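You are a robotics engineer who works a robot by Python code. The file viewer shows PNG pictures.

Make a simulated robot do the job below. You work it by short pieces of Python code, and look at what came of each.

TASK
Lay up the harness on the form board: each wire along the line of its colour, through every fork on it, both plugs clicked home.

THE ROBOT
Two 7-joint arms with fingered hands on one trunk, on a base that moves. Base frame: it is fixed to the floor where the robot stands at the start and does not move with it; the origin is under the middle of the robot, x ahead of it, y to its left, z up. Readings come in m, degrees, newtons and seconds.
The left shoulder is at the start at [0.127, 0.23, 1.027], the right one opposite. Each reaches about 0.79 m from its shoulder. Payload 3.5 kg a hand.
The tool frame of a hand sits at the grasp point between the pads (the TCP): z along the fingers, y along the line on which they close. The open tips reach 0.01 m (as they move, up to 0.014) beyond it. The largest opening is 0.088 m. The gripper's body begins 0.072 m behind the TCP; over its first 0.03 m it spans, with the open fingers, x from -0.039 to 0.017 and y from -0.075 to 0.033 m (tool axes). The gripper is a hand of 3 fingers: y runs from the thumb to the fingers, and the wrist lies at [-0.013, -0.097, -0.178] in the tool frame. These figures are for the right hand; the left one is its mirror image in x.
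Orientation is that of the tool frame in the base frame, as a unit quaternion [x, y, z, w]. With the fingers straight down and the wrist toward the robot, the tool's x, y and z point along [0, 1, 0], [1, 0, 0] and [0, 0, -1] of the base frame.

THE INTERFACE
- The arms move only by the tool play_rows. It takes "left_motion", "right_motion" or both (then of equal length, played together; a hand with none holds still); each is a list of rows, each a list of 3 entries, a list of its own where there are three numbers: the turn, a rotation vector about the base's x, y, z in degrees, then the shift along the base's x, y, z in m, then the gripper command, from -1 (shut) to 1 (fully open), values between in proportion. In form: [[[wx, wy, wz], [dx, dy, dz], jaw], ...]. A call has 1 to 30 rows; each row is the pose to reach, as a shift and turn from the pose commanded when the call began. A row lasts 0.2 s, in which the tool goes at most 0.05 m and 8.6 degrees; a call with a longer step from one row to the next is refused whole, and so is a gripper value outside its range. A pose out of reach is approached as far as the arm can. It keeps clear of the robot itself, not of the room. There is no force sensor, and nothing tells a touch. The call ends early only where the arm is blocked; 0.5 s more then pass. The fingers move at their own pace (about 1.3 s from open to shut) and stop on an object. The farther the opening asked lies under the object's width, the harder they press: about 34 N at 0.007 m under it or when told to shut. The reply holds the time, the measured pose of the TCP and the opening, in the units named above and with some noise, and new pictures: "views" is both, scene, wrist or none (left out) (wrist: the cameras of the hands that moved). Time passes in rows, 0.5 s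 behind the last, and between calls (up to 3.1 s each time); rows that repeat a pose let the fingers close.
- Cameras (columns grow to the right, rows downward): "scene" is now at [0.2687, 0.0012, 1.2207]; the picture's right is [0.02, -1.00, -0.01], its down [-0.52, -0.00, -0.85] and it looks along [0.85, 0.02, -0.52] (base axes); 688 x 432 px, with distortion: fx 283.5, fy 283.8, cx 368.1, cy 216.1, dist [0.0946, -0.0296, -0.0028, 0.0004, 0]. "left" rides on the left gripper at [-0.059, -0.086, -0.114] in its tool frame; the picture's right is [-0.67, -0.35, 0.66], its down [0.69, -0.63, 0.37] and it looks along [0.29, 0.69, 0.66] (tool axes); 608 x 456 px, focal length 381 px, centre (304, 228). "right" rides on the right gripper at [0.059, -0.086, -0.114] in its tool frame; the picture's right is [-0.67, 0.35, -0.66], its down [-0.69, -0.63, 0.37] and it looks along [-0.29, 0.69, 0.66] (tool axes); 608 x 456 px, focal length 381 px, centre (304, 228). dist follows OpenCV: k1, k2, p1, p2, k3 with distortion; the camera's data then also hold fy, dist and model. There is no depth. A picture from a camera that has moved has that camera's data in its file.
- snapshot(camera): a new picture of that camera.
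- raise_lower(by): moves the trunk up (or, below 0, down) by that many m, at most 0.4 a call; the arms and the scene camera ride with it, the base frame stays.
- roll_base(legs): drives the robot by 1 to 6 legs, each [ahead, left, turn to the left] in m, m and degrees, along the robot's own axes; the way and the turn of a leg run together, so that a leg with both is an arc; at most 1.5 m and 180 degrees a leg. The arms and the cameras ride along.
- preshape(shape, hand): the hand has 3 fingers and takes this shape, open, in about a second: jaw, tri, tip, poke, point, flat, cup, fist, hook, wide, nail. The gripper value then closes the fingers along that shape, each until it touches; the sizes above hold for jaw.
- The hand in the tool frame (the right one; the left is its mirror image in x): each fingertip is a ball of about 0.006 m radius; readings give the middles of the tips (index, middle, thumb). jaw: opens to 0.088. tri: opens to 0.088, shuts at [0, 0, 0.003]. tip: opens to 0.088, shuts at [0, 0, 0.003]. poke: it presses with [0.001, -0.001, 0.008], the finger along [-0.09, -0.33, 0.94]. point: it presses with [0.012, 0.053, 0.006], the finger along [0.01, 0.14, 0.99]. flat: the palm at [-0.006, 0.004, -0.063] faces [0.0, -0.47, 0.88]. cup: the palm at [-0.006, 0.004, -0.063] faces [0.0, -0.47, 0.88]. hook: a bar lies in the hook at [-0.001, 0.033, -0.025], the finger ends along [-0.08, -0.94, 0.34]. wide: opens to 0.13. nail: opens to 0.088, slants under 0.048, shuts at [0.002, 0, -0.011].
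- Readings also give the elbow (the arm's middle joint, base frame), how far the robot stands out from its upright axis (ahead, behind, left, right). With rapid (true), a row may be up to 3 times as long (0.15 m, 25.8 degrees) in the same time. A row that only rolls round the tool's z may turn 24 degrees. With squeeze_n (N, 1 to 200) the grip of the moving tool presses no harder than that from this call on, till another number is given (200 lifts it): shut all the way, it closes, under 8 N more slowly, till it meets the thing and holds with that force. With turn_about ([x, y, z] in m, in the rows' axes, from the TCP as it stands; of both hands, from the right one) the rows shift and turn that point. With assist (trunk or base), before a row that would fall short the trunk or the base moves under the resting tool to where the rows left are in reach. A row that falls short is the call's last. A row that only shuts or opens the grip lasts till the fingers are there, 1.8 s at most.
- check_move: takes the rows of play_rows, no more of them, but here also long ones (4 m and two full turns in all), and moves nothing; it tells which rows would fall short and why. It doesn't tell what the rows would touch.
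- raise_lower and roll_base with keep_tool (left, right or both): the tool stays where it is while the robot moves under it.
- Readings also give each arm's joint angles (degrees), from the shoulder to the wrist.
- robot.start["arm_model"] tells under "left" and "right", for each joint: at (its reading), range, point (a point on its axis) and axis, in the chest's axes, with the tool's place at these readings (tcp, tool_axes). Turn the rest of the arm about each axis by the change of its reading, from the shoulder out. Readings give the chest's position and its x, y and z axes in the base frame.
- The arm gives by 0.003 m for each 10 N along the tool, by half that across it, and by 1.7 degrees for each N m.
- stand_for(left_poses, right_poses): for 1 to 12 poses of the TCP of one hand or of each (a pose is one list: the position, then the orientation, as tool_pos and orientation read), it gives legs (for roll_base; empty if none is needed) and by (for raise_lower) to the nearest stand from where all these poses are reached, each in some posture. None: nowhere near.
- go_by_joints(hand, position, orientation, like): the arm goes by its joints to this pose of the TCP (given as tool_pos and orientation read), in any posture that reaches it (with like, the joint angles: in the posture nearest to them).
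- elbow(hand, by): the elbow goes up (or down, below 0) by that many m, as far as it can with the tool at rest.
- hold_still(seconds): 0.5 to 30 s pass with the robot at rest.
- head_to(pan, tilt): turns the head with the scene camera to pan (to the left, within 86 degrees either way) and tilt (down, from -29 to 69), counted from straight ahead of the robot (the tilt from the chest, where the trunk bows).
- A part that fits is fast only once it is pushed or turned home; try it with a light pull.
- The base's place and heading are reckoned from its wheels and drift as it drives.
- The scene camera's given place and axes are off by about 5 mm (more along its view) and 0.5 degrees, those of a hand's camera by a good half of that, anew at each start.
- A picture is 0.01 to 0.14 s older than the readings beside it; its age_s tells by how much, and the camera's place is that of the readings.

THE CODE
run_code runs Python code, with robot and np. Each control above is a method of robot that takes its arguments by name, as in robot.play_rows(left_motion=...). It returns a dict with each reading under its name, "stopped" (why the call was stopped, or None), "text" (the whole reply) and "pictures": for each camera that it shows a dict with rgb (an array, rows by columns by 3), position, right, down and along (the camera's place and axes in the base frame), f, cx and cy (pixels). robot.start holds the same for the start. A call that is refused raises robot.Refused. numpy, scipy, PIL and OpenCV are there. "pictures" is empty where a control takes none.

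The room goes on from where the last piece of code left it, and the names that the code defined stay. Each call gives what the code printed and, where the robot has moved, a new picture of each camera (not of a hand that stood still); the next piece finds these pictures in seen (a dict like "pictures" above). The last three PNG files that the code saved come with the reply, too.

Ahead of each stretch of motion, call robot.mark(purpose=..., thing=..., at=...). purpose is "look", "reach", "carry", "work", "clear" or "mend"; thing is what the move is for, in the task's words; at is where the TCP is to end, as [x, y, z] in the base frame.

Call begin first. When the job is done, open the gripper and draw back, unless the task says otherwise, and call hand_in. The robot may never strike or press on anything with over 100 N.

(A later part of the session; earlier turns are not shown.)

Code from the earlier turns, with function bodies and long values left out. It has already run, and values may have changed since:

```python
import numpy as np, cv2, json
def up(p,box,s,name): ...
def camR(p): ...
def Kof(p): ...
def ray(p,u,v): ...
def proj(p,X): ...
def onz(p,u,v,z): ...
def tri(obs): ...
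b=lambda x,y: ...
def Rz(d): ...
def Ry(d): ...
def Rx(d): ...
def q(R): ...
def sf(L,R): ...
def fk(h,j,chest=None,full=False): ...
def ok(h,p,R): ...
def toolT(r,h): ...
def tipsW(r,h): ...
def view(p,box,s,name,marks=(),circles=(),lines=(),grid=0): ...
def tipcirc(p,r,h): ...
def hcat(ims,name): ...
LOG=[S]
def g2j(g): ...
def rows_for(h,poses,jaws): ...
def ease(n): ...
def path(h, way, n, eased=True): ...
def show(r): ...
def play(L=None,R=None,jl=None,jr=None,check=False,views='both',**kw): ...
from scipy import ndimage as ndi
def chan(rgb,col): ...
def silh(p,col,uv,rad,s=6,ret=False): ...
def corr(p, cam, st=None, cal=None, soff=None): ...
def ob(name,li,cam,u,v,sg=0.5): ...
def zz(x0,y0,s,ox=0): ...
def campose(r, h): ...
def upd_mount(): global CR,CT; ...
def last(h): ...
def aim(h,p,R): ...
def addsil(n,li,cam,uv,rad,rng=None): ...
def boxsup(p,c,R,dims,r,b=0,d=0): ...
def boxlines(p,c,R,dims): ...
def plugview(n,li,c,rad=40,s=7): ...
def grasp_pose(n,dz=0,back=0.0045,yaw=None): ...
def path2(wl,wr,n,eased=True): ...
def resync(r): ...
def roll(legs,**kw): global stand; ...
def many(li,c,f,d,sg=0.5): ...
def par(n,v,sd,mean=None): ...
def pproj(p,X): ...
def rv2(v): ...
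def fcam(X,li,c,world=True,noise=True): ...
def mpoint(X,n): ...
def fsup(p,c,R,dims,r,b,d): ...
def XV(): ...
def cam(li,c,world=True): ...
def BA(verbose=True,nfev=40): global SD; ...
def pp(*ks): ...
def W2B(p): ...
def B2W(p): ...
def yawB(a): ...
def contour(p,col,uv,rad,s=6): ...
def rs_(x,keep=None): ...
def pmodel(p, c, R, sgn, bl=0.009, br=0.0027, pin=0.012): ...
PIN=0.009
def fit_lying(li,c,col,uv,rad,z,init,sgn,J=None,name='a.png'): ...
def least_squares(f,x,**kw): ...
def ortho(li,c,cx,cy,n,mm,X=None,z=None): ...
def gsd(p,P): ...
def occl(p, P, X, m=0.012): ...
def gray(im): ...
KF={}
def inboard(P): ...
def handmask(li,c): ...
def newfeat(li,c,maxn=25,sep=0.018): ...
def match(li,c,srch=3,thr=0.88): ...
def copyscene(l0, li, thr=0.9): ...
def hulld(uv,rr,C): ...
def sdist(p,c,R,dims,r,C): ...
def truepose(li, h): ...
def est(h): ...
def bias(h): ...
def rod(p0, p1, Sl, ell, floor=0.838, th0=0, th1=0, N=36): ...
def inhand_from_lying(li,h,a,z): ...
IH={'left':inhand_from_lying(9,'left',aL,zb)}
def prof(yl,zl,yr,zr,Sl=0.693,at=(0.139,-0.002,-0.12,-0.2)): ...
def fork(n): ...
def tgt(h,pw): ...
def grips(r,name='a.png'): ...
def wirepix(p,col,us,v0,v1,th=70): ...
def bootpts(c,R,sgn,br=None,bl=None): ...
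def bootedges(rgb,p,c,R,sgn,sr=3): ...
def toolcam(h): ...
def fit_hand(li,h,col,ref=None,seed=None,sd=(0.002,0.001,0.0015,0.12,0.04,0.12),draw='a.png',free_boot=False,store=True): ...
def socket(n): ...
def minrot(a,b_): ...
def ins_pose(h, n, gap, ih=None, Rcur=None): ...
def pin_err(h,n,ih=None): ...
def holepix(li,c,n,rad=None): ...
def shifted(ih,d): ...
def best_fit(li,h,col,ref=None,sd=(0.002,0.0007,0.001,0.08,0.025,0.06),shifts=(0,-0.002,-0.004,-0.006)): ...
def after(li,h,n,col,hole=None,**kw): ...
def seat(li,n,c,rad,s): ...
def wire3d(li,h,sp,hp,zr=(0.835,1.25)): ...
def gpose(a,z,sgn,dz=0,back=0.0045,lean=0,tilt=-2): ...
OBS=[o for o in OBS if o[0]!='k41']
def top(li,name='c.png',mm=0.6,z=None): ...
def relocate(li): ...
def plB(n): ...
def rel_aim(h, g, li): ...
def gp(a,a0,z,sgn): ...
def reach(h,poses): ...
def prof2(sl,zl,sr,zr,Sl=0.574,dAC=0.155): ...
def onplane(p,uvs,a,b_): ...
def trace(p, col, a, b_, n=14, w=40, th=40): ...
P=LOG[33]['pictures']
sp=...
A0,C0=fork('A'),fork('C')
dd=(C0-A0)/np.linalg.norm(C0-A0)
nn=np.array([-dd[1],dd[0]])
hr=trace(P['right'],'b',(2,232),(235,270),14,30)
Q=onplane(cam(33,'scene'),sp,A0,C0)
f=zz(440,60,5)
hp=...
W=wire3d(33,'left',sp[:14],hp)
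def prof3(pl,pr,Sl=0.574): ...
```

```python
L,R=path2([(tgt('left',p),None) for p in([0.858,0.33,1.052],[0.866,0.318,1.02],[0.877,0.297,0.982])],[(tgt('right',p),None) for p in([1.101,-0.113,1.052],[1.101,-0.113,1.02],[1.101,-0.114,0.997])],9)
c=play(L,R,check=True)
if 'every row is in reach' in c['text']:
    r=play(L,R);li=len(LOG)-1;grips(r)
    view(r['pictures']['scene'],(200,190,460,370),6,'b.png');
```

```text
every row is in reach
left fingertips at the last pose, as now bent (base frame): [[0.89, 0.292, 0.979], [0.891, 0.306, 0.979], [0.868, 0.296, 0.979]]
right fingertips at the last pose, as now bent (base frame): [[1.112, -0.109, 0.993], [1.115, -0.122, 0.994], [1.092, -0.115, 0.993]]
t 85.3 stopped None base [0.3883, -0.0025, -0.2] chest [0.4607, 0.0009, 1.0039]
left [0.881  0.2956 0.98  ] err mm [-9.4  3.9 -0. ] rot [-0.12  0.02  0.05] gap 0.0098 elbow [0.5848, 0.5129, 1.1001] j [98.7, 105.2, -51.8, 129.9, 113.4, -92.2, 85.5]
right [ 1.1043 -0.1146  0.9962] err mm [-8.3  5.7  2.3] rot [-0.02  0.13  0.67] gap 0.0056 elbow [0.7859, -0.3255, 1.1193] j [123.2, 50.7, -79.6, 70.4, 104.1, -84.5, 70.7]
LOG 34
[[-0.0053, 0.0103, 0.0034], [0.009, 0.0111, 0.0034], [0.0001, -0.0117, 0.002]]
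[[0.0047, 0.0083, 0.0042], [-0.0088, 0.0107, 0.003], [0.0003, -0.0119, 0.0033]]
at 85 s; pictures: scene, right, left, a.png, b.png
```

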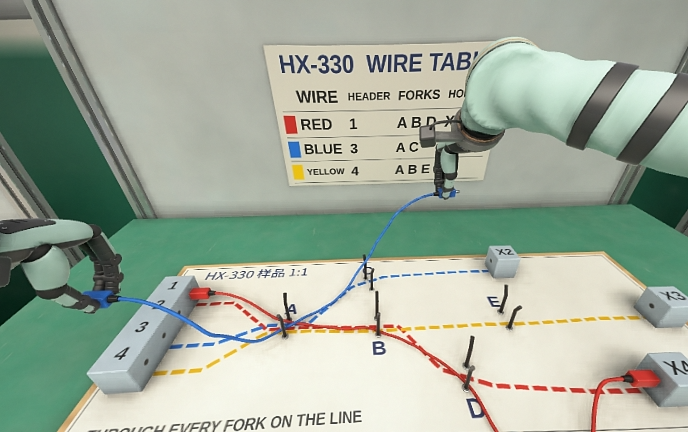

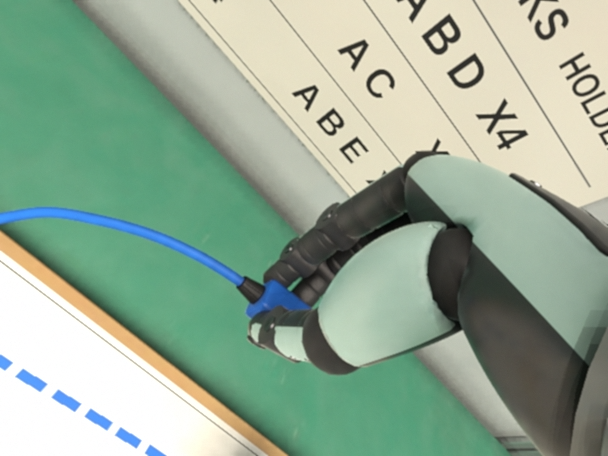

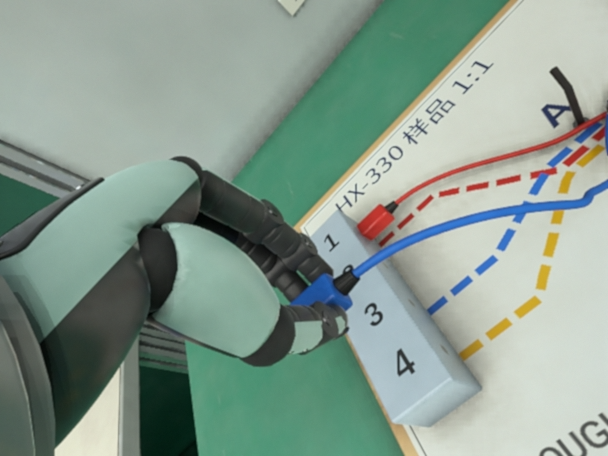

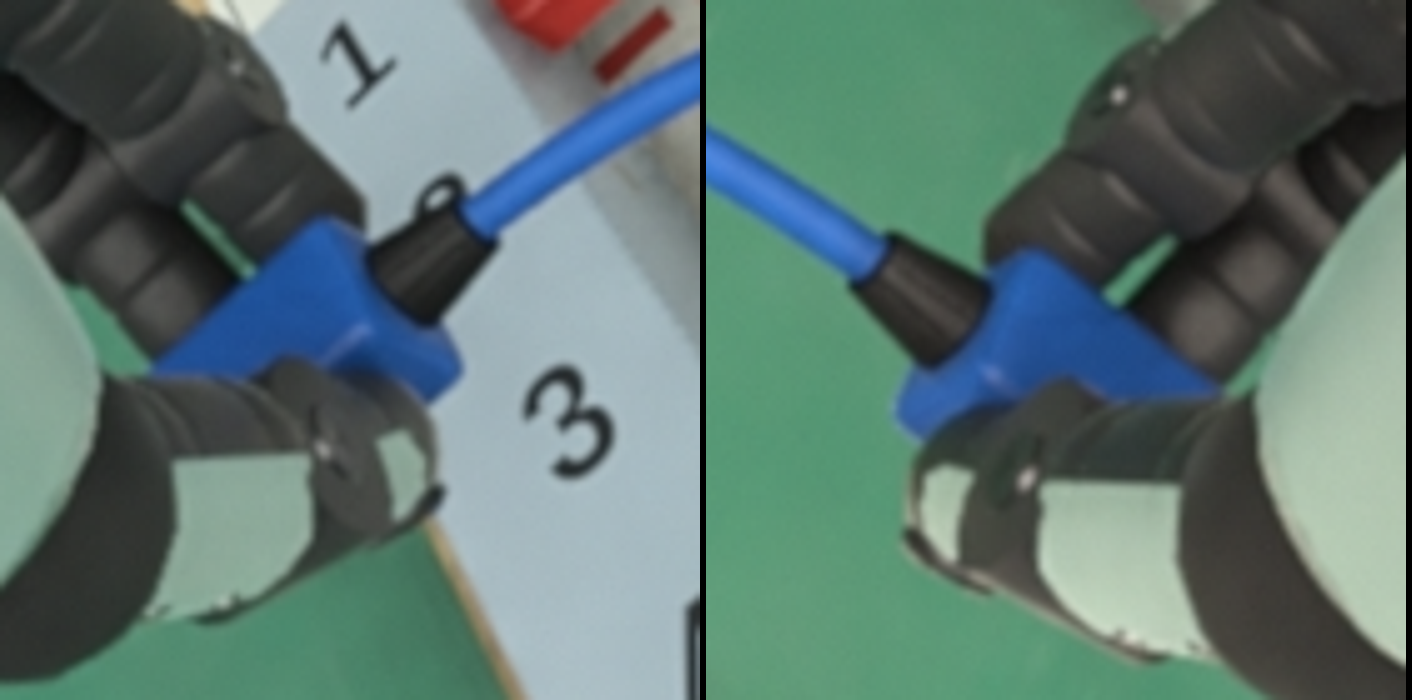

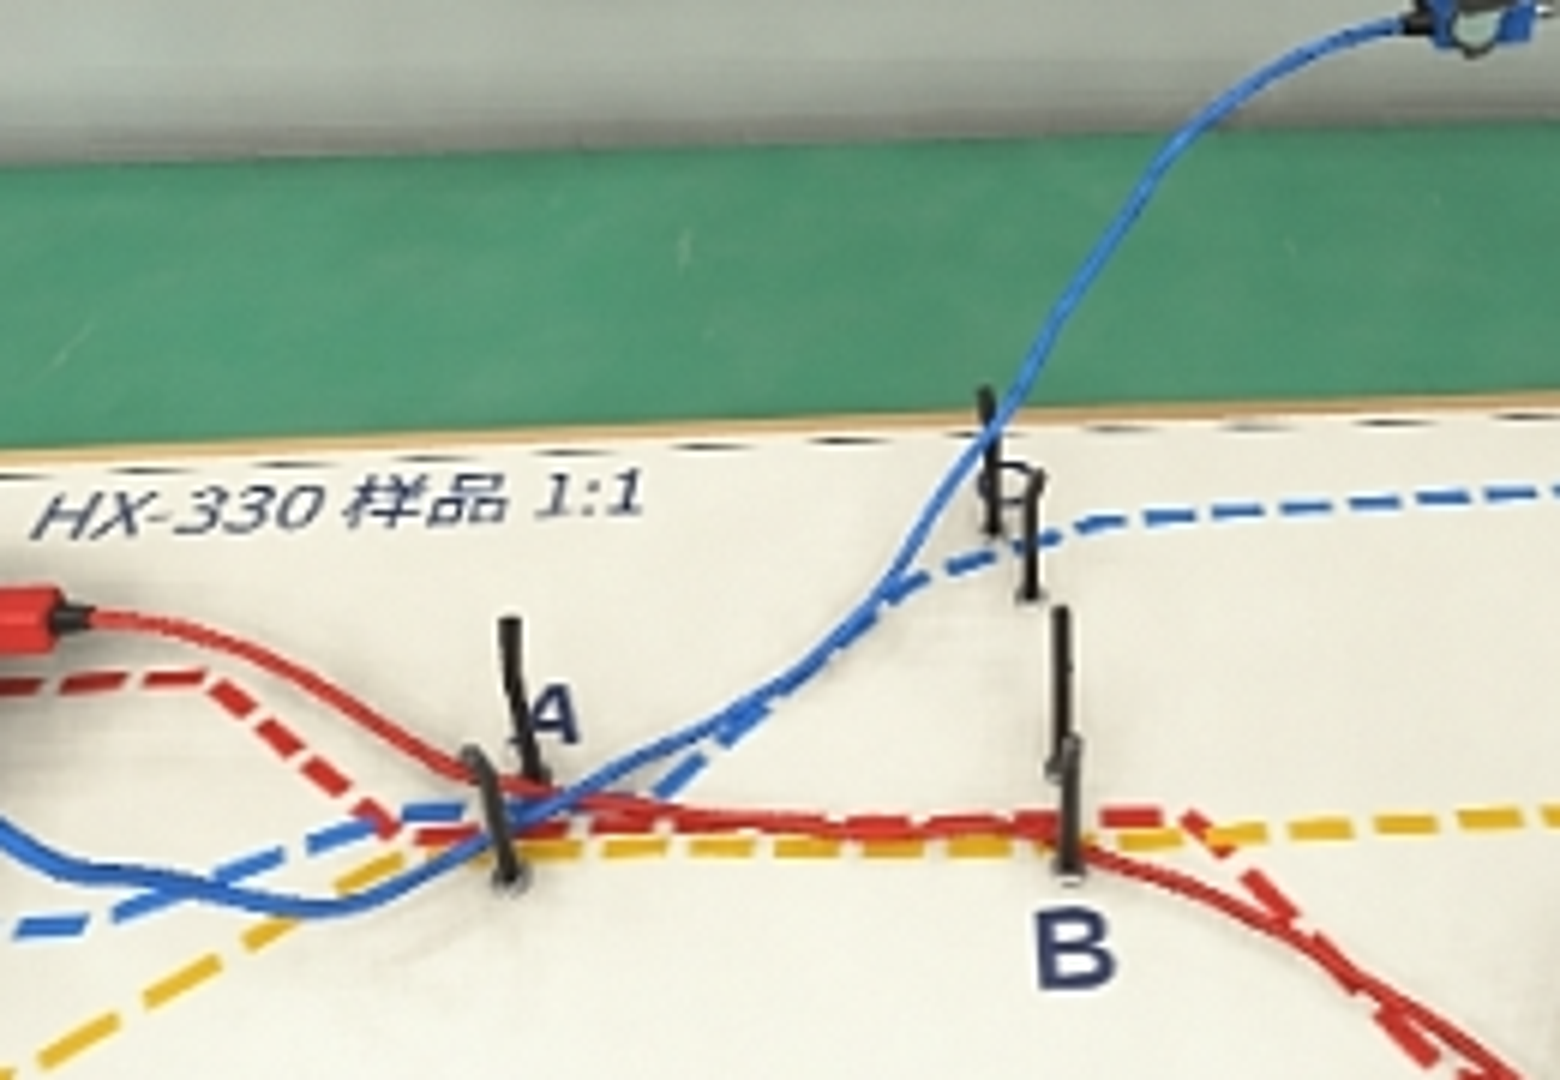

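```python
match(li,'left');match(li,'scene');BA(False)
for h in('left','right'):
    o,im=best_fit(li,h,'b',shifts=(0,));IH[h]=o
L,R=path2([(tgt('left',[0.902,0.27,0.93]),None)],[(tgt('right',[1.103,-0.128,0.945]),None)],6)
c=play(L,R,check=True)
if 'every row is in reach' in c['text']:
    r=play(L,R);li=len(LOG)-1;grips(r)
    view(r['pictures']['scene'],(200,200,480,380),6,'b.png');
```

```text
match 34 left 21 [ 0.1 -0.1] [0.2 0.2]
match 34 scene 31 [-0.1  0.1] [0.2 0.2]
left shift mm [0.5 0.6 1.3] roll,yaw,pitch [1.5 0.4 2.6] [] n 60 57 rms 0.41 
 centre [ 0.0043 -0.0005  0.0046] axis [ 0.9991 -0.0023 -0.044 ] pin tip [ 0.0273 -0.0006  0.0036] sd [0.2 0.6 0.7] fingers mid y -0.0005
right shift mm [0.  0.3 0.4] roll,yaw,pitch [ 0.1  0.8 -2.8] [] n 61 63 rms 0.32 
 centre [-0.005  -0.0013  0.004 ] axis [-0.9964  0.0723 -0.042 ] pin tip [-0.0279  0.0004  0.003 ] sd [0.2 0.5 0.7] fingers mid y -0.0012
every row is in reach
left fingertips at the last pose, as now bent (base frame): [[0.915, 0.266, 0.927], [0.915, 0.28, 0.926], [0.893, 0.27, 0.927]]
right fingertips at the last pose, as now bent (base frame): [[1.113, -0.122, 0.942], [1.116, -0.135, 0.943], [1.093, -0.128, 0.942]]
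t 87.0 stopped None base [0.3883, -0.0025, -0.2] chest [0.4608, 0.0008, 1.0039]
left [0.9038 0.271  0.9294] err mm [-11.2   5.4   1.6] rot [-0.12  0.02  0.05] gap 0.0106 elbow [0.6264, 0.5074, 1.08] j [93.6, 97.2, -55.0, 130.8, 101.2, -89.8, 92.1]
right [ 1.1049 -0.1272  0.9448] err mm [-8.5  6.1  2.1] rot [-0.01 -0.03  0.67] gap 0.0056 elbow [0.7873, -0.3434, 1.0923] j [117.7, 53.1, -80.3, 75.9, 98.1, -79.2, 72.1]
LOG 35
[[-0.0053, 0.0103, 0.0034], [0.0083, 0.0113, 0.0031], [0.0001, -0.0117, 0.002]]
[[0.0047, 0.0083, 0.0042], [-0.0088, 0.0107, 0.003], [0.0003, -0.0119, 0.0033]]
at 87 s; pictures: scene, right, left, a.png, b.png
```

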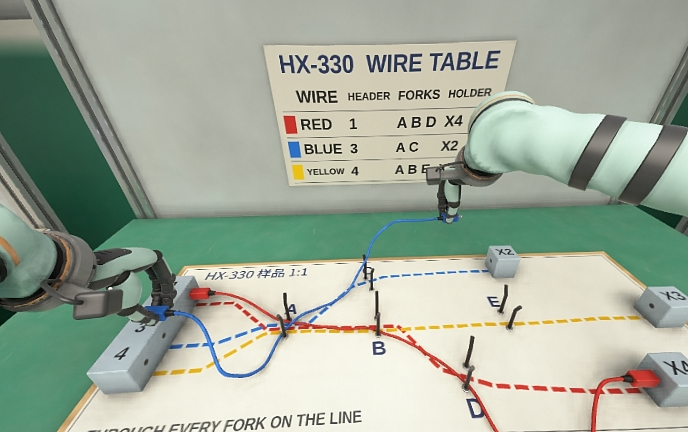

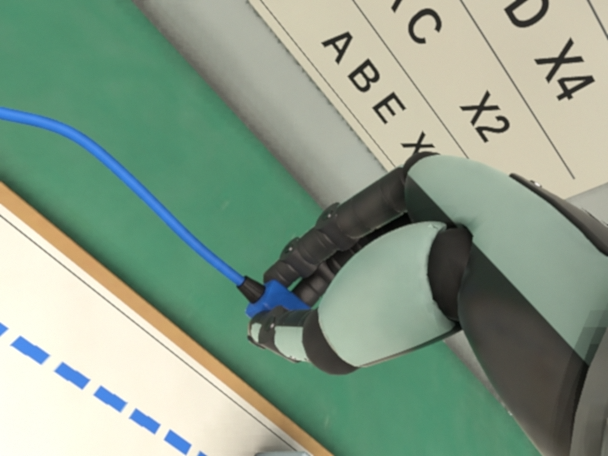

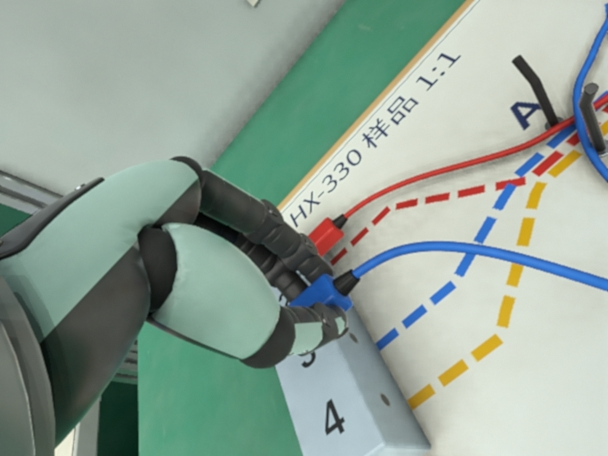

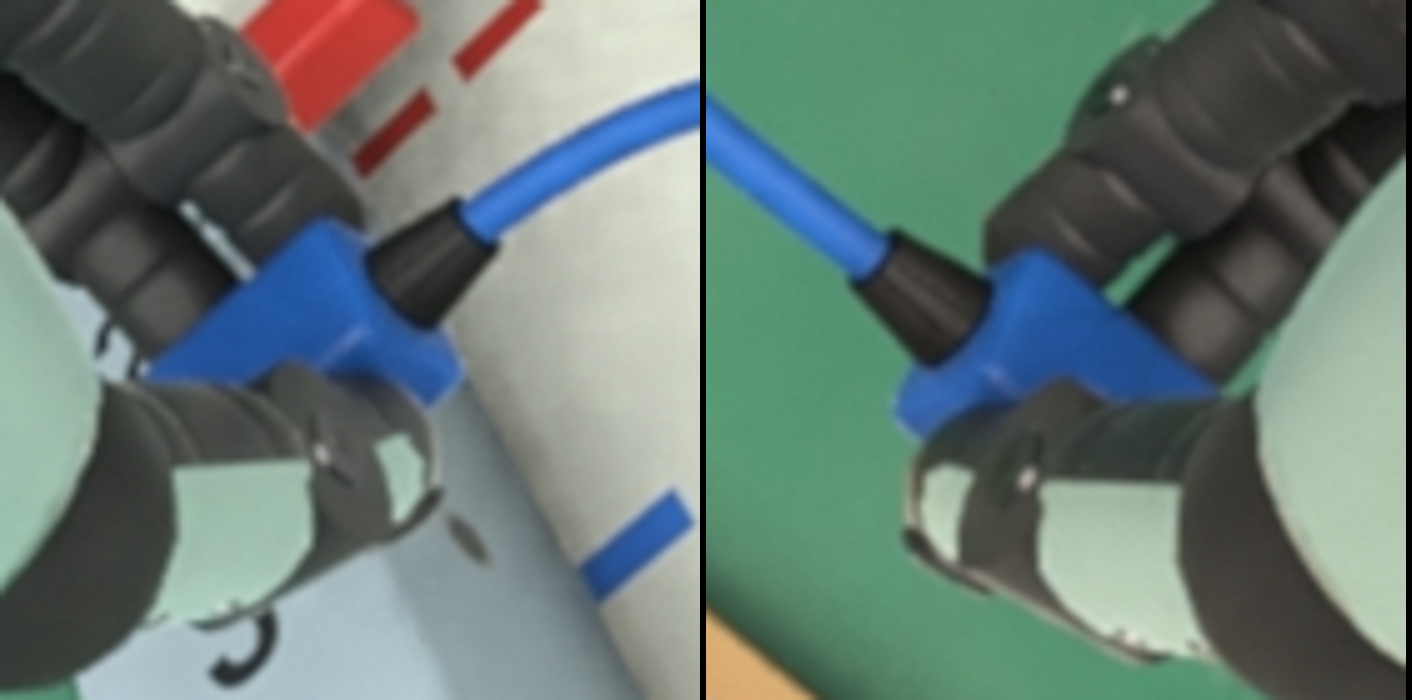

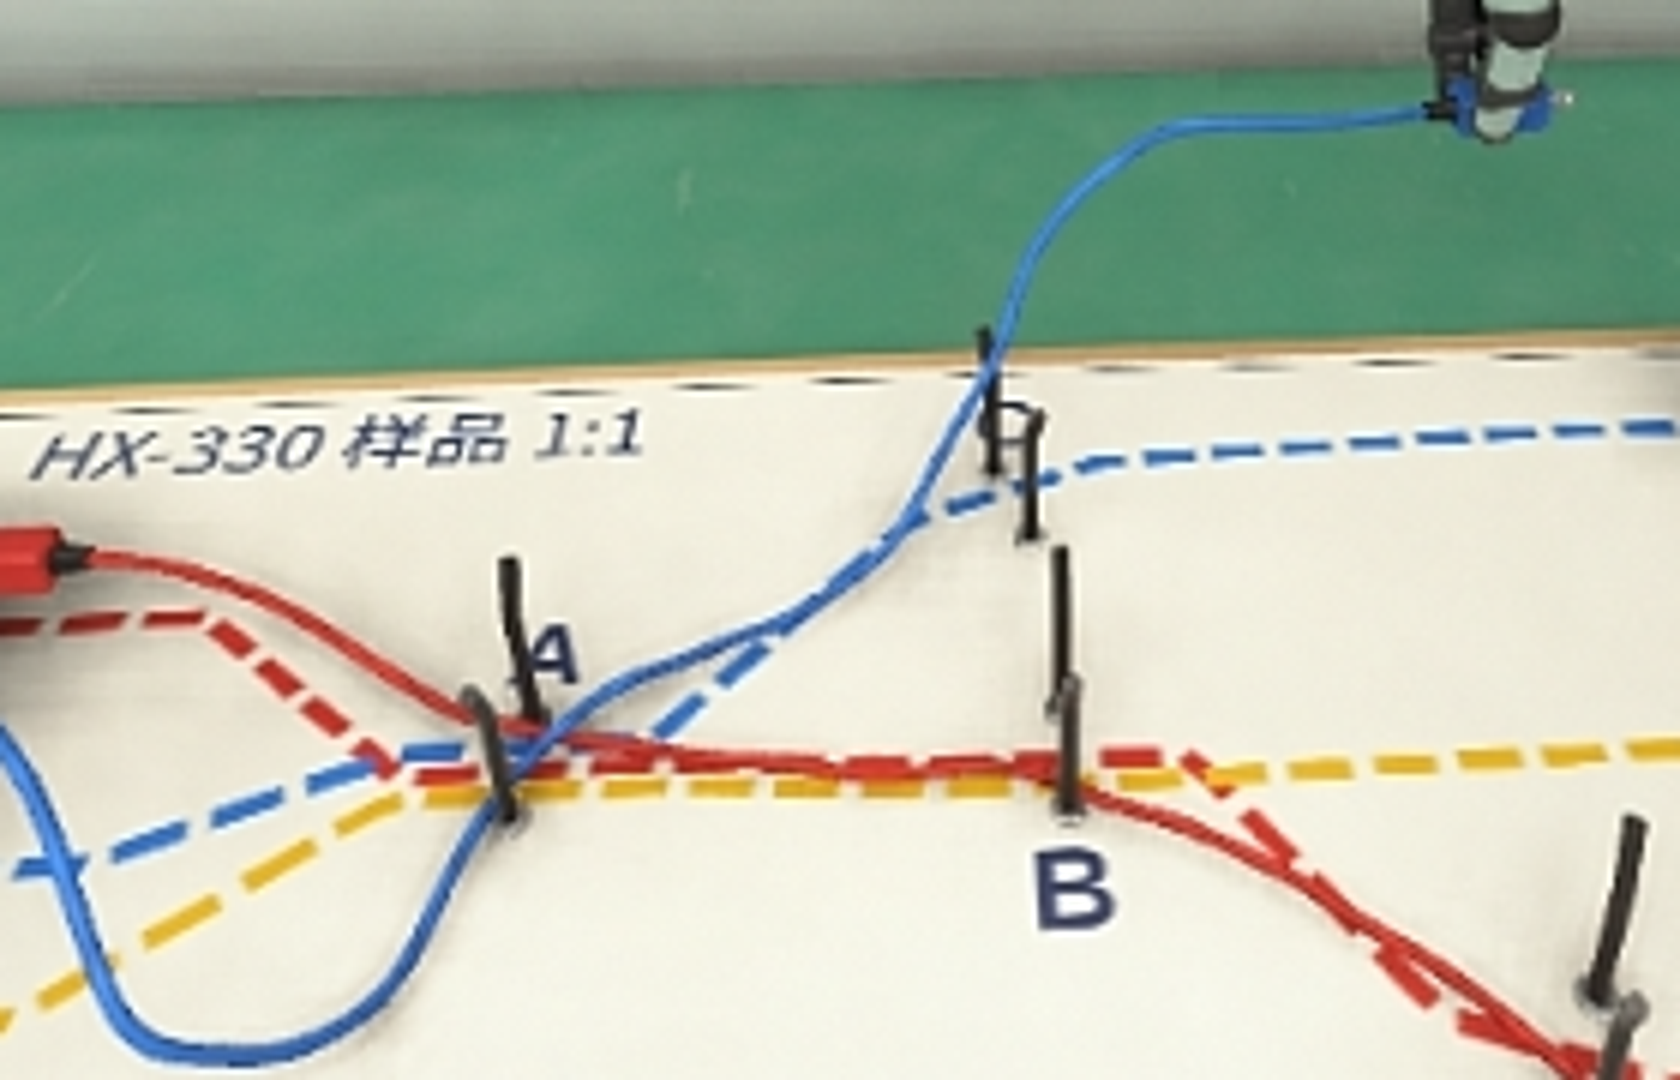

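```python
P=LOG[35]['pictures'];match(35,'left');match(35,'scene')
for n in('H3','H4'): ob(n+'h',35,'left',*holepix(35,'left',n),sg=0.35)
BA(False)
f=zz(200,200,6);sp=[f(*xy) for xy in[(1400,116),(1300,124),(1200,124),(1150,137),(1100,172),(1050,228),(1020,290),(998,350),(960,425),(915,508),(860,570),(790,620),(700,652),(610,692)]]
hr=np.vstack([trace(P['right'],'b',(238,279),(90,146),8,12),trace(P['right'],'b',(80,138),(3,113),6,12)])
W=wire3d(35,'right',sp[:8],hr);print(np.c_[W,(W[:,:2]-A0)@dd,(W[:,:2]-A0)@nn])
ps=cam(35,'scene')
for off in(-0.02,0,0.015): Q=onplane(ps,sp[5:],A0+nn*off,C0+nn*off);print(off,np.c_[(Q[:,:2]-A0)@dd,Q[:,2]].T)
for k in('Cft','Cnt','Cf','Cn'): print(k,mpoint(XV(),k))
hcat([view(P['scene'],(345,235,395,300),14,None),view(LOG[34]['pictures']['scene'],(345,235,395,300),14,None)],'a.png')
view(P['left'],(500,0,608,200),5,'b.png');
```

```text
match 35 left 21 [-0.1 -0.3] [0.1 0.1]
match 35 scene 33 [0. 0.] [0.2 0.2]
H3 hole [344.625  330.9304] pred 352.2234252178793 337.92425300547825 area 23.125 major 5.610255851156733
H4 hole [384.7922 399.3988] pred 383.33951630789716 399.4508412030698 area 52.4375 major 7.061746108955064
[[ 1.099  -0.1034  0.9384  0.1699  0.2869 -0.0194]
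 [ 1.0989 -0.0736  0.9355  0.5209  0.2629 -0.0017]
 [ 1.0963 -0.0429  0.9371  0.2924  0.2366  0.0144]
 [ 1.0943 -0.0277  0.9337  0.2202  0.2232  0.0218]
 [ 1.0906 -0.0125  0.9233  0.8746  0.2088  0.0278]
 [ 1.1237  0.0027  0.8779  0.0932  0.2163  0.0635]
 [ 1.1448  0.0134  0.835  13.866   0.2202  0.0869]
 [ 1.1115  0.0205  0.835  55.581   0.1947  0.0644]]
-0.02 [[0.1542 0.1443 0.1369 0.1241 0.1088 0.0907 0.069  0.0436 0.0196]
 [0.9537 0.9377 0.9209 0.9013 0.8798 0.8678 0.8632 0.8687 0.8713]]
0 [[0.169  0.1585 0.1506 0.1369 0.1205 0.1012 0.078  0.0508 0.0253]
 [0.9355 0.9185 0.9006 0.8796 0.8566 0.8438 0.8388 0.8448 0.8475]]
0.015 [[0.1802 0.1692 0.1609 0.1465 0.1293 0.1091 0.0848 0.0563 0.0295]
 [0.9219 0.9041 0.8853 0.8633 0.8392 0.8257 0.8206 0.8268 0.8297]]
Cft [1.0547 0.0225 0.89  ]
Cnt [1.0176 0.006  0.89  ]
Cf [1.0515 0.0204 0.8367]
Cn [1.0256 0.0089 0.8367]
at 87 s; pictures: a.png, b.png
```

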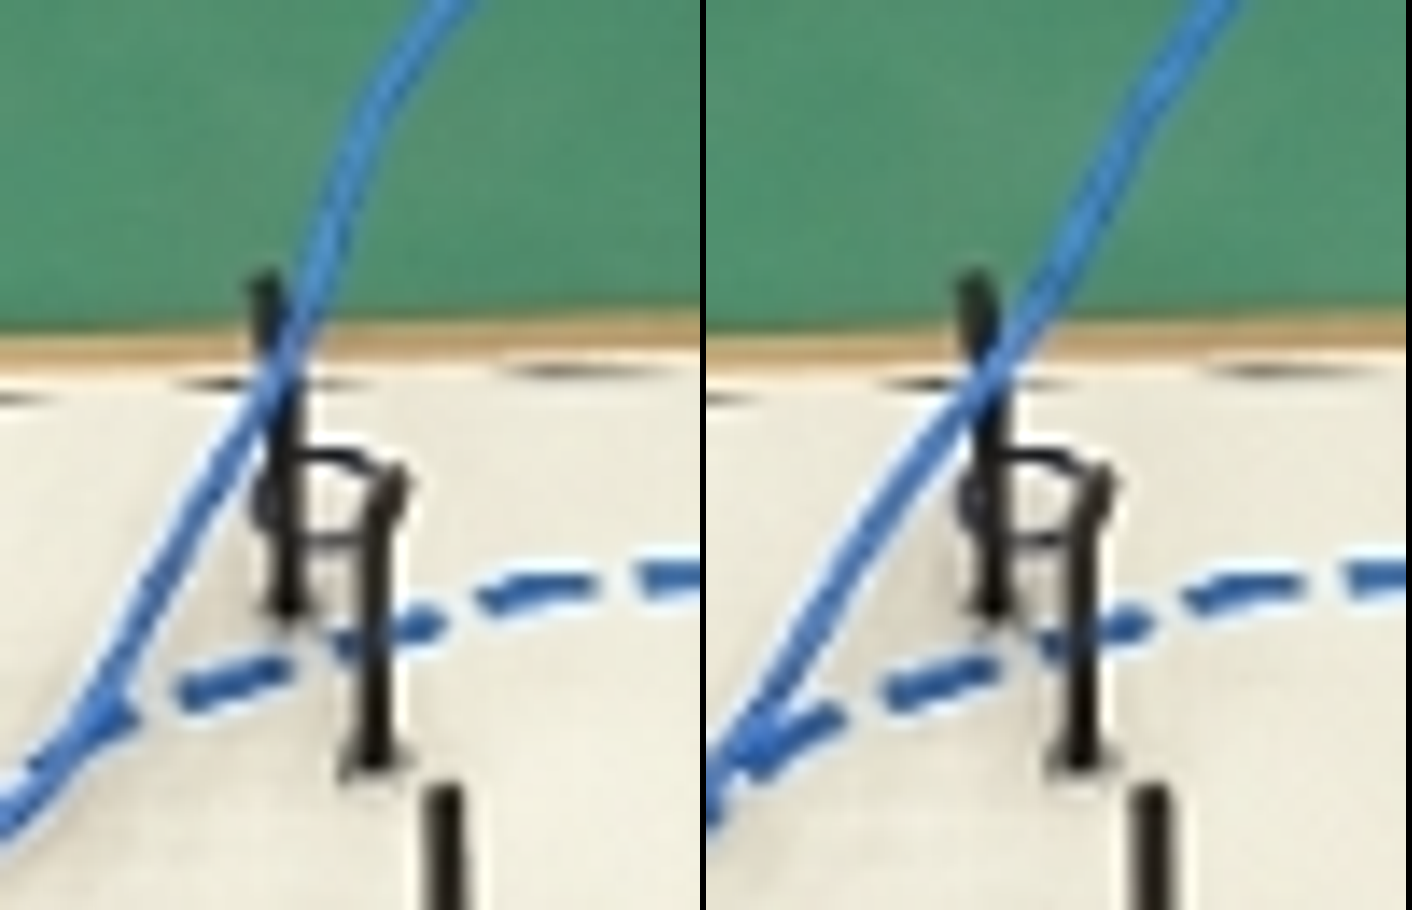

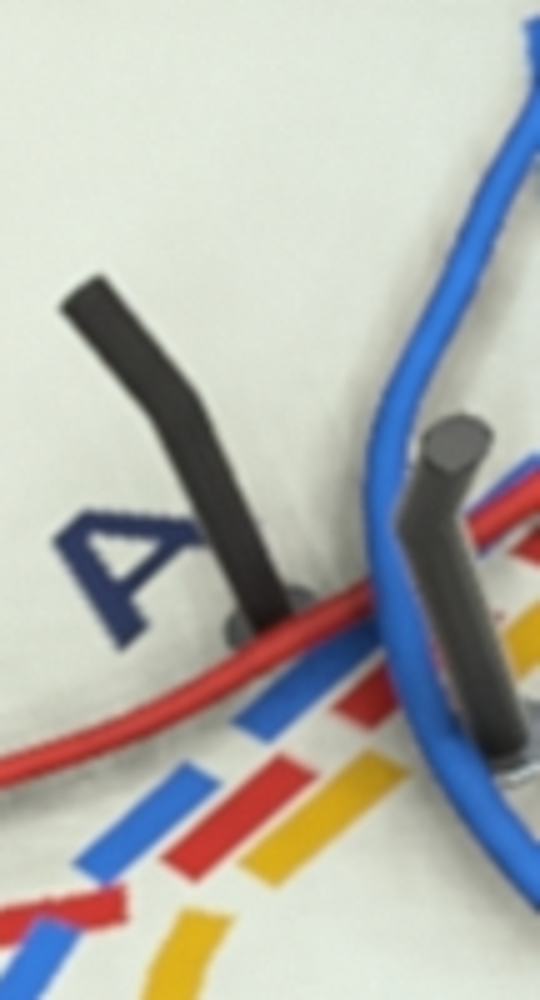

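```python
OBS[:]=[o for o in OBS if not(o[0]=='H3h' and o[1]==35)];BA(False)
for h in('left','right'):
    o,im=best_fit(35,h,'b',shifts=(0,),sd=(0.002,0.0005,0.0006,0.08,0.025,0.06));IH[h]=o
gl=aim('left',*ins_pose('left','H3',0.008));gr=aim('right',*ins_pose('right','X2',0.008));print(gl[0],gr[0],socket('H3'),socket('X2'))
wl=[(tgt('left',[0.908,0.266,0.918]),None),(tgt('left',[0.914,0.262,0.90]),gl[1]),(gl[0]+[0,-0.002,0.015],gl[1]),gl]
wr=[(tgt('right',[1.09,-0.175,0.91]),None),(tgt('right',[1.078,-0.236,0.904]),gr[1]),(gr[0]+[0,0.004,0.03],gr[1]),gr]
L,R=path2(wl,wr,14)
print(np.array([B2W(p[0]+bias('right')[0]) for p in R]))
c=play(L,R,check=True)
```

```text
left shift mm [-0.1 -0.2 -0.2] roll,yaw,pitch [ 0.6  1.3 -1. ] [] n 63 58 rms 0.31 
 centre [ 0.0042 -0.0007  0.0044] axis [ 0.9994  0.0211 -0.0266] pin tip [ 0.0272 -0.0002  0.0038] sd [0.2 0.4 0.5] fingers mid y -0.0004
right shift mm [ 0.  -0.1 -0.1] roll,yaw,pitch [-0.3  0.4  0.5] [] n 62 63 rms 0.29 
 centre [-0.0049 -0.0013  0.0039] axis [-0.9972  0.065  -0.0332] pin tip [-0.0279  0.0002  0.0031] sd [0.1 0.4 0.5] fingers mid y -0.0012
[0.9328 0.2574 0.8634] [ 1.0869 -0.1843  0.8632] (array([0.9196, 0.2976, 0.8612]), array([-0.0588,  0.9983,  0.    ])) (array([ 1.0792, -0.214 ,  0.8612]), array([ 0.0578, -0.9983,  0.    ]))
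[[ 1.1006 -0.1337  0.9374]
 [ 1.098  -0.1428  0.9284]
 [ 1.095  -0.1542  0.9192]
 [ 1.0917 -0.1678  0.912 ]
 [ 1.088  -0.1847  0.9086]
 [ 1.0835 -0.2084  0.9068]
 [ 1.0797 -0.2294  0.9054]
 [ 1.0778 -0.2353  0.9036]
 [ 1.077  -0.2173  0.9017]
 [ 1.0764 -0.1917  0.8997]
 [ 1.0761 -0.1756  0.8967]
 [ 1.0761 -0.1743  0.8902]
 [ 1.0761 -0.1755  0.8772]
 [ 1.0761 -0.1782  0.8653]]
every row is in reach
left fingertips at the last pose, as now bent (base frame): [[0.933, 0.258, 0.862], [0.933, 0.272, 0.862], [0.91, 0.261, 0.862]]
right fingertips at the last pose, as now bent (base frame): [[1.087, -0.173, 0.862], [1.089, -0.187, 0.863], [1.067, -0.178, 0.862]]
at 87 s; pictures: scene
```

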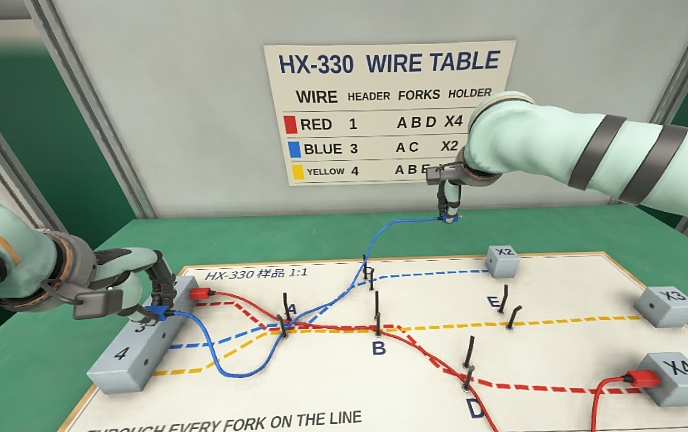

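```python
robot.mark(purpose='carry',thing='blue plugs to header port 3 and holder X2',at=[float(v) for v in gr[0]])
r=play(L,R);li=len(LOG)-1
def after2(li,ns,col,holes=None,shifts=(0,-0.0015,0.0015),sd=(0.002,0.0005,0.0007,0.08,0.025,0.06)):
    r=LOG[li];out={};ims=[];ims2=[]
    for h,n in ns.items():
        print(h,r[h+'_fingertips']);match(li,h)
        if holes and h in holes:
            try: ob(holes[h]+'h',li,h,*holepix(li,h,holes[h]),sg=0.3)
            except Exception as e: print('no hole',e)
    match(li,'scene');BA(False)
    for h,n in ns.items():
        o,im=best_fit(li,h,col,shifts=shifts,sd=sd);pin_err(h,n,o);print('if unmoved in hand:',end=' ');pin_err(h,n);print(est(h)[0],toolT(r,h)[0],'bias',bias(h)[0],'sd',SD.get(f'v{li}{h}',np.zeros(3))[:3]);out[h]=o;ims.append(im)
        t,R_=est(h);p=cam(li,'scene',False);ls,ms=pmodel(p,t+R_@o[0],R_@o[1],1 if h=='left' else -1,pin=PIN);u=proj(p,t)
        ims2.append(view(p,(u[0]-35,u[1]-32,u[0]+35,u[1]+32),12,None,marks=ms+[proj(p,socket(n)[0])]))
    hcat(ims,'a.png');hcat(ims2,'b.png');return out
NS={'left':'H3','right':'X2'}
oo=after2(li,NS,'b',{'left':'H4'})
view(r['pictures']['scene'],(170,220,530,400),4.5,'c.png');
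```

```text
t 90.9 stopped None base [0.3883, -0.0025, -0.2] chest [0.4592, 0.0015, 1.006]
left [0.9224 0.2627 0.8652] err mm [-10.4   5.3   1.8] rot [ 0.19  0.   -0.02] gap 0.0096 elbow [0.6433, 0.5035, 1.0589] j [85.8, 92.0, -60.0, 130.4, 85.6, -82.8, 97.1]
right [ 1.0789 -0.1778  0.8661] err mm [-8.   6.5  2.9] rot [-0.27  0.24  0.55] gap 0.0049 elbow [0.7681, -0.3961, 1.0683] j [109.5, 62.9, -84.6, 90.3, 87.5, -70.1, 81.3]
LOG 36
left [[-0.0053, 0.0103, 0.0034], [0.0084, 0.0097, 0.0025], [-0.0005, -0.0112, 0.0016]]
match 36 left 17 [-0.3  2. ] [0.2 0.1]
H4 hole [289.0733 438.4416] pred 292.64859758211765 435.1731990560679 area 146.0 major 6.905065442728511
right [[0.0048, 0.0097, 0.0049], [-0.0091, 0.0117, 0.0026], [0.0003, -0.0119, 0.0033]]
match 36 right 0  
match 36 scene 32 [-0.1  0. ] [0.1 0.2]
left shift mm [-0.1 -0.2  0.1] roll,yaw,pitch [-0.7 -1.7  1. ] [] n 61 59 rms 0.3 
 centre [ 0.0041 -0.0009  0.0045] axis [ 0.999  -0.009  -0.0438] pin tip [ 0.0271 -0.0011  0.0035] sd [0.2 0.5 0.6] fingers mid y -0.0006
pin tip: depth -8.3 far -0.7 up -0.1 mm; axis far -1.7 up 1.0 deg
if unmoved in hand: pin tip: depth -8.2 far 0.3 up -0.3 mm; axis far 0.1 up 0.1 deg
[0.9225 0.2627 0.8654] [0.9224 0.2627 0.8652] bias [-0.0103  0.0054  0.002 ] sd [0.0003 0.0003 0.0002]
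right shift mm [-0.2  0.4 -0.1] roll,yaw,pitch [ 1.6  1.8 -2.9] [] n 62 63 rms 0.33 
 centre [-0.0051 -0.001   0.0038] axis [-0.9958  0.036  -0.082 ] pin tip [-0.028  -0.0001  0.002 ] sd [0.2 0.5 0.6] fingers mid y -0.0006
pin tip: depth -7.8 far -0.2 up 1.8 mm; axis far -1.7 up 2.9 deg
if unmoved in hand: pin tip: depth -7.9 far 0.1 up 0.7 mm; axis far 0.0 up 0.2 deg
[ 1.0788 -0.178   0.8659] [ 1.0789 -0.1778  0.8661] bias [-0.0081  0.0063  0.0027] sd [0. 0. 0.]
at 91 s; pictures: scene, right, left, a.png, b.png, c.png
```

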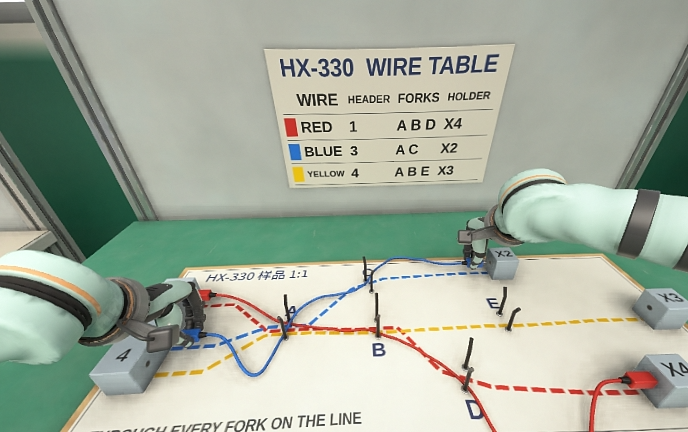

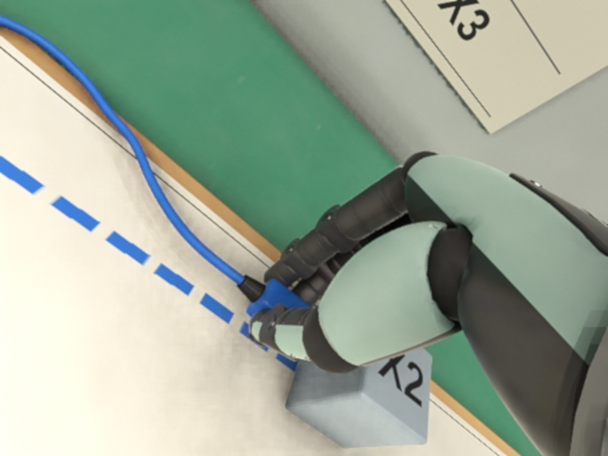

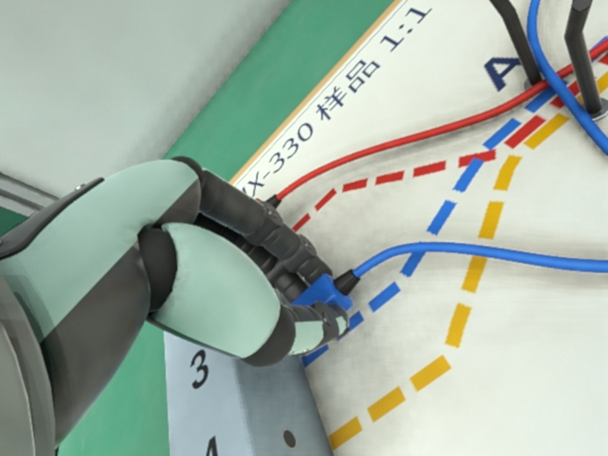

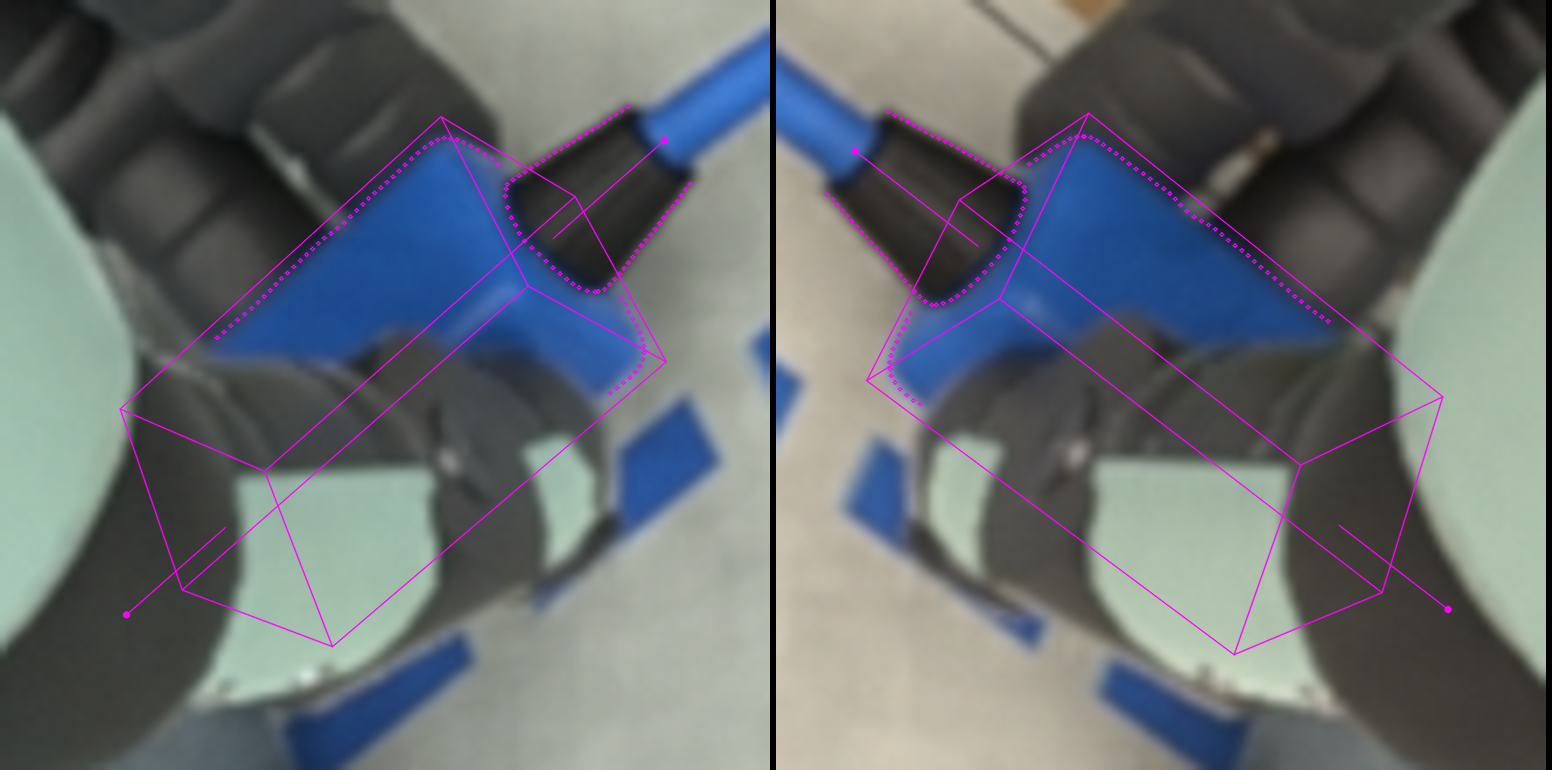

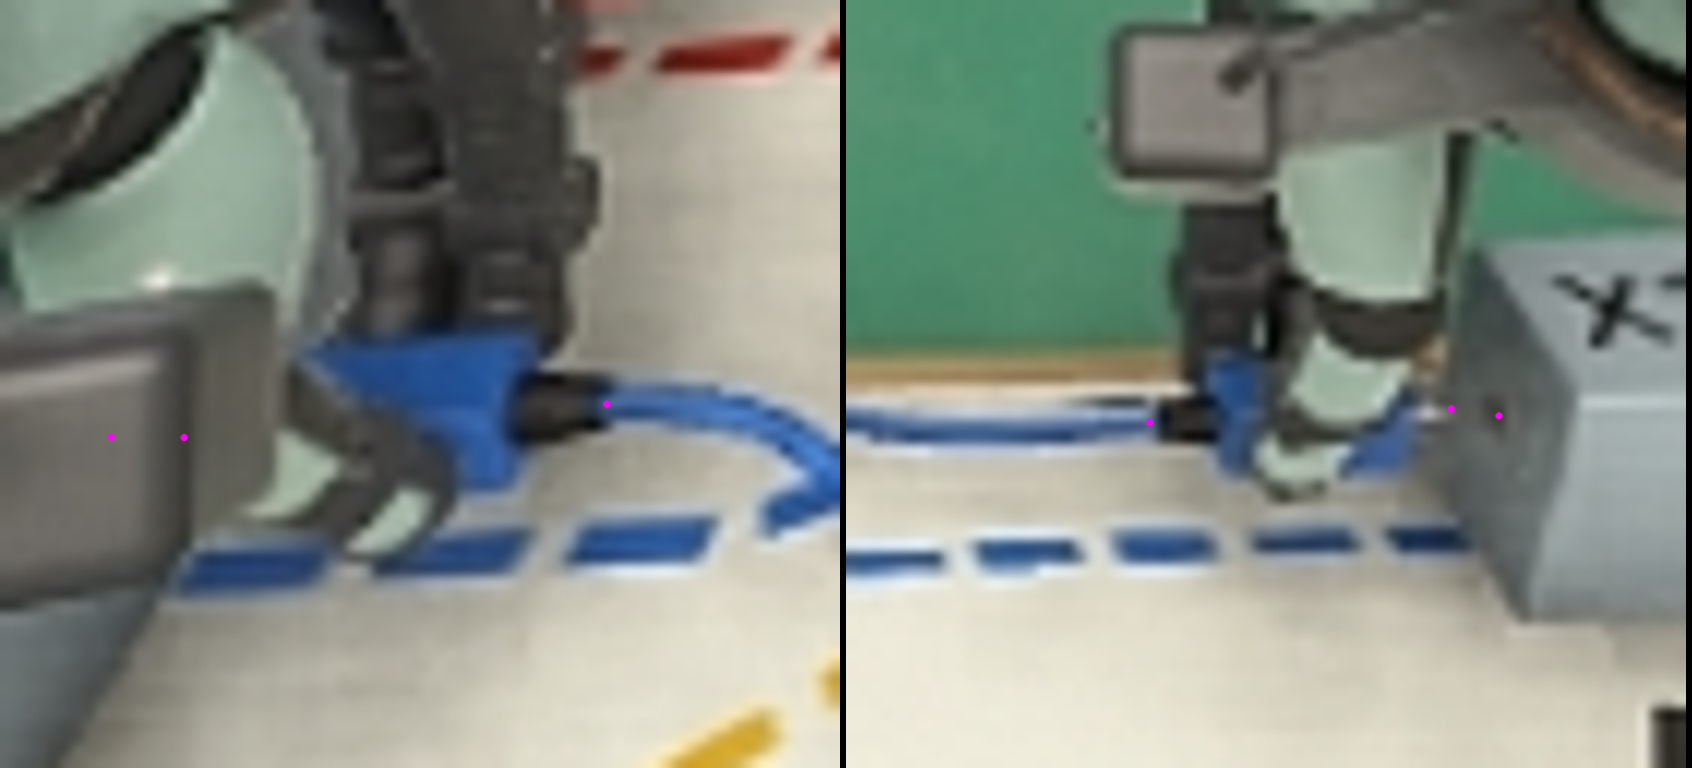

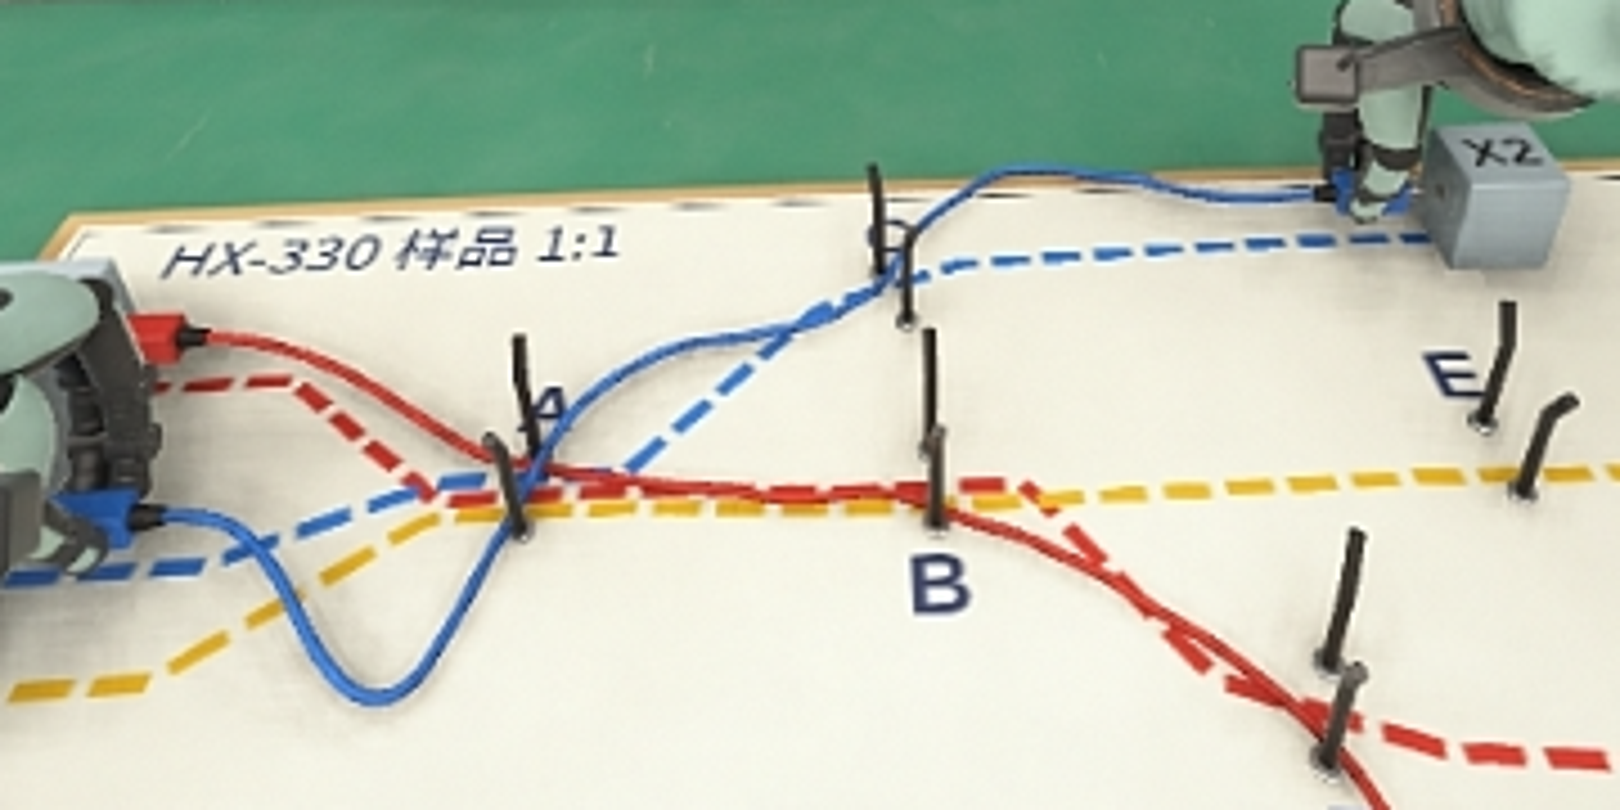

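```python
n0=len(KF);print(newfeat(36,'right',12,0.008))
for v in((17,'right'),(32,'right'),(6,'right'),(28,'right'),(11,'right'),(10,'right'),(5,'right'),(18,'right'),(34,'right'),(35,'right'),(33,'scene'),(35,'scene')): match(*v)
p=cam(36,'right');X=XV()
view(p,(270,330,445,456),7,'a.png',marks=[proj(p,mpoint(X,'X2'+s)) for s in('nlb','nlt','nrt','frt','nrb')]);
view(p,(0,130,300,400),4,'b.png',marks=[KF[k][2:] for k in list(KF)[n0:]]);
```

```text
9
match 17 right 8 [ 0.1 -0.6] [0.1 0.1]
match 32 right 3 [0.3 0.6] [0.1 0.1]
match 6 right 0  
match 28 right 7 [ 0.4 -0.5] [0.  0.1]
match 11 right 5 [ 0.4 -1. ] [0.  0.1]
match 10 right 0  
match 5 right 0  
match 18 right 7 [-0.3 -0.8] [0.  0.1]
match 34 right 5 [ 0.3 -0.9] [0. 0.]
match 35 right 6 [-0.7  0.5] [0. 0.]
match 33 scene 6 [ 0.1 -0.6] [0.1 0.2]
match 35 scene 5 [ 0.2 -0.8] [0.1 0.2]
at 91 s; pictures: a.png, b.png
```

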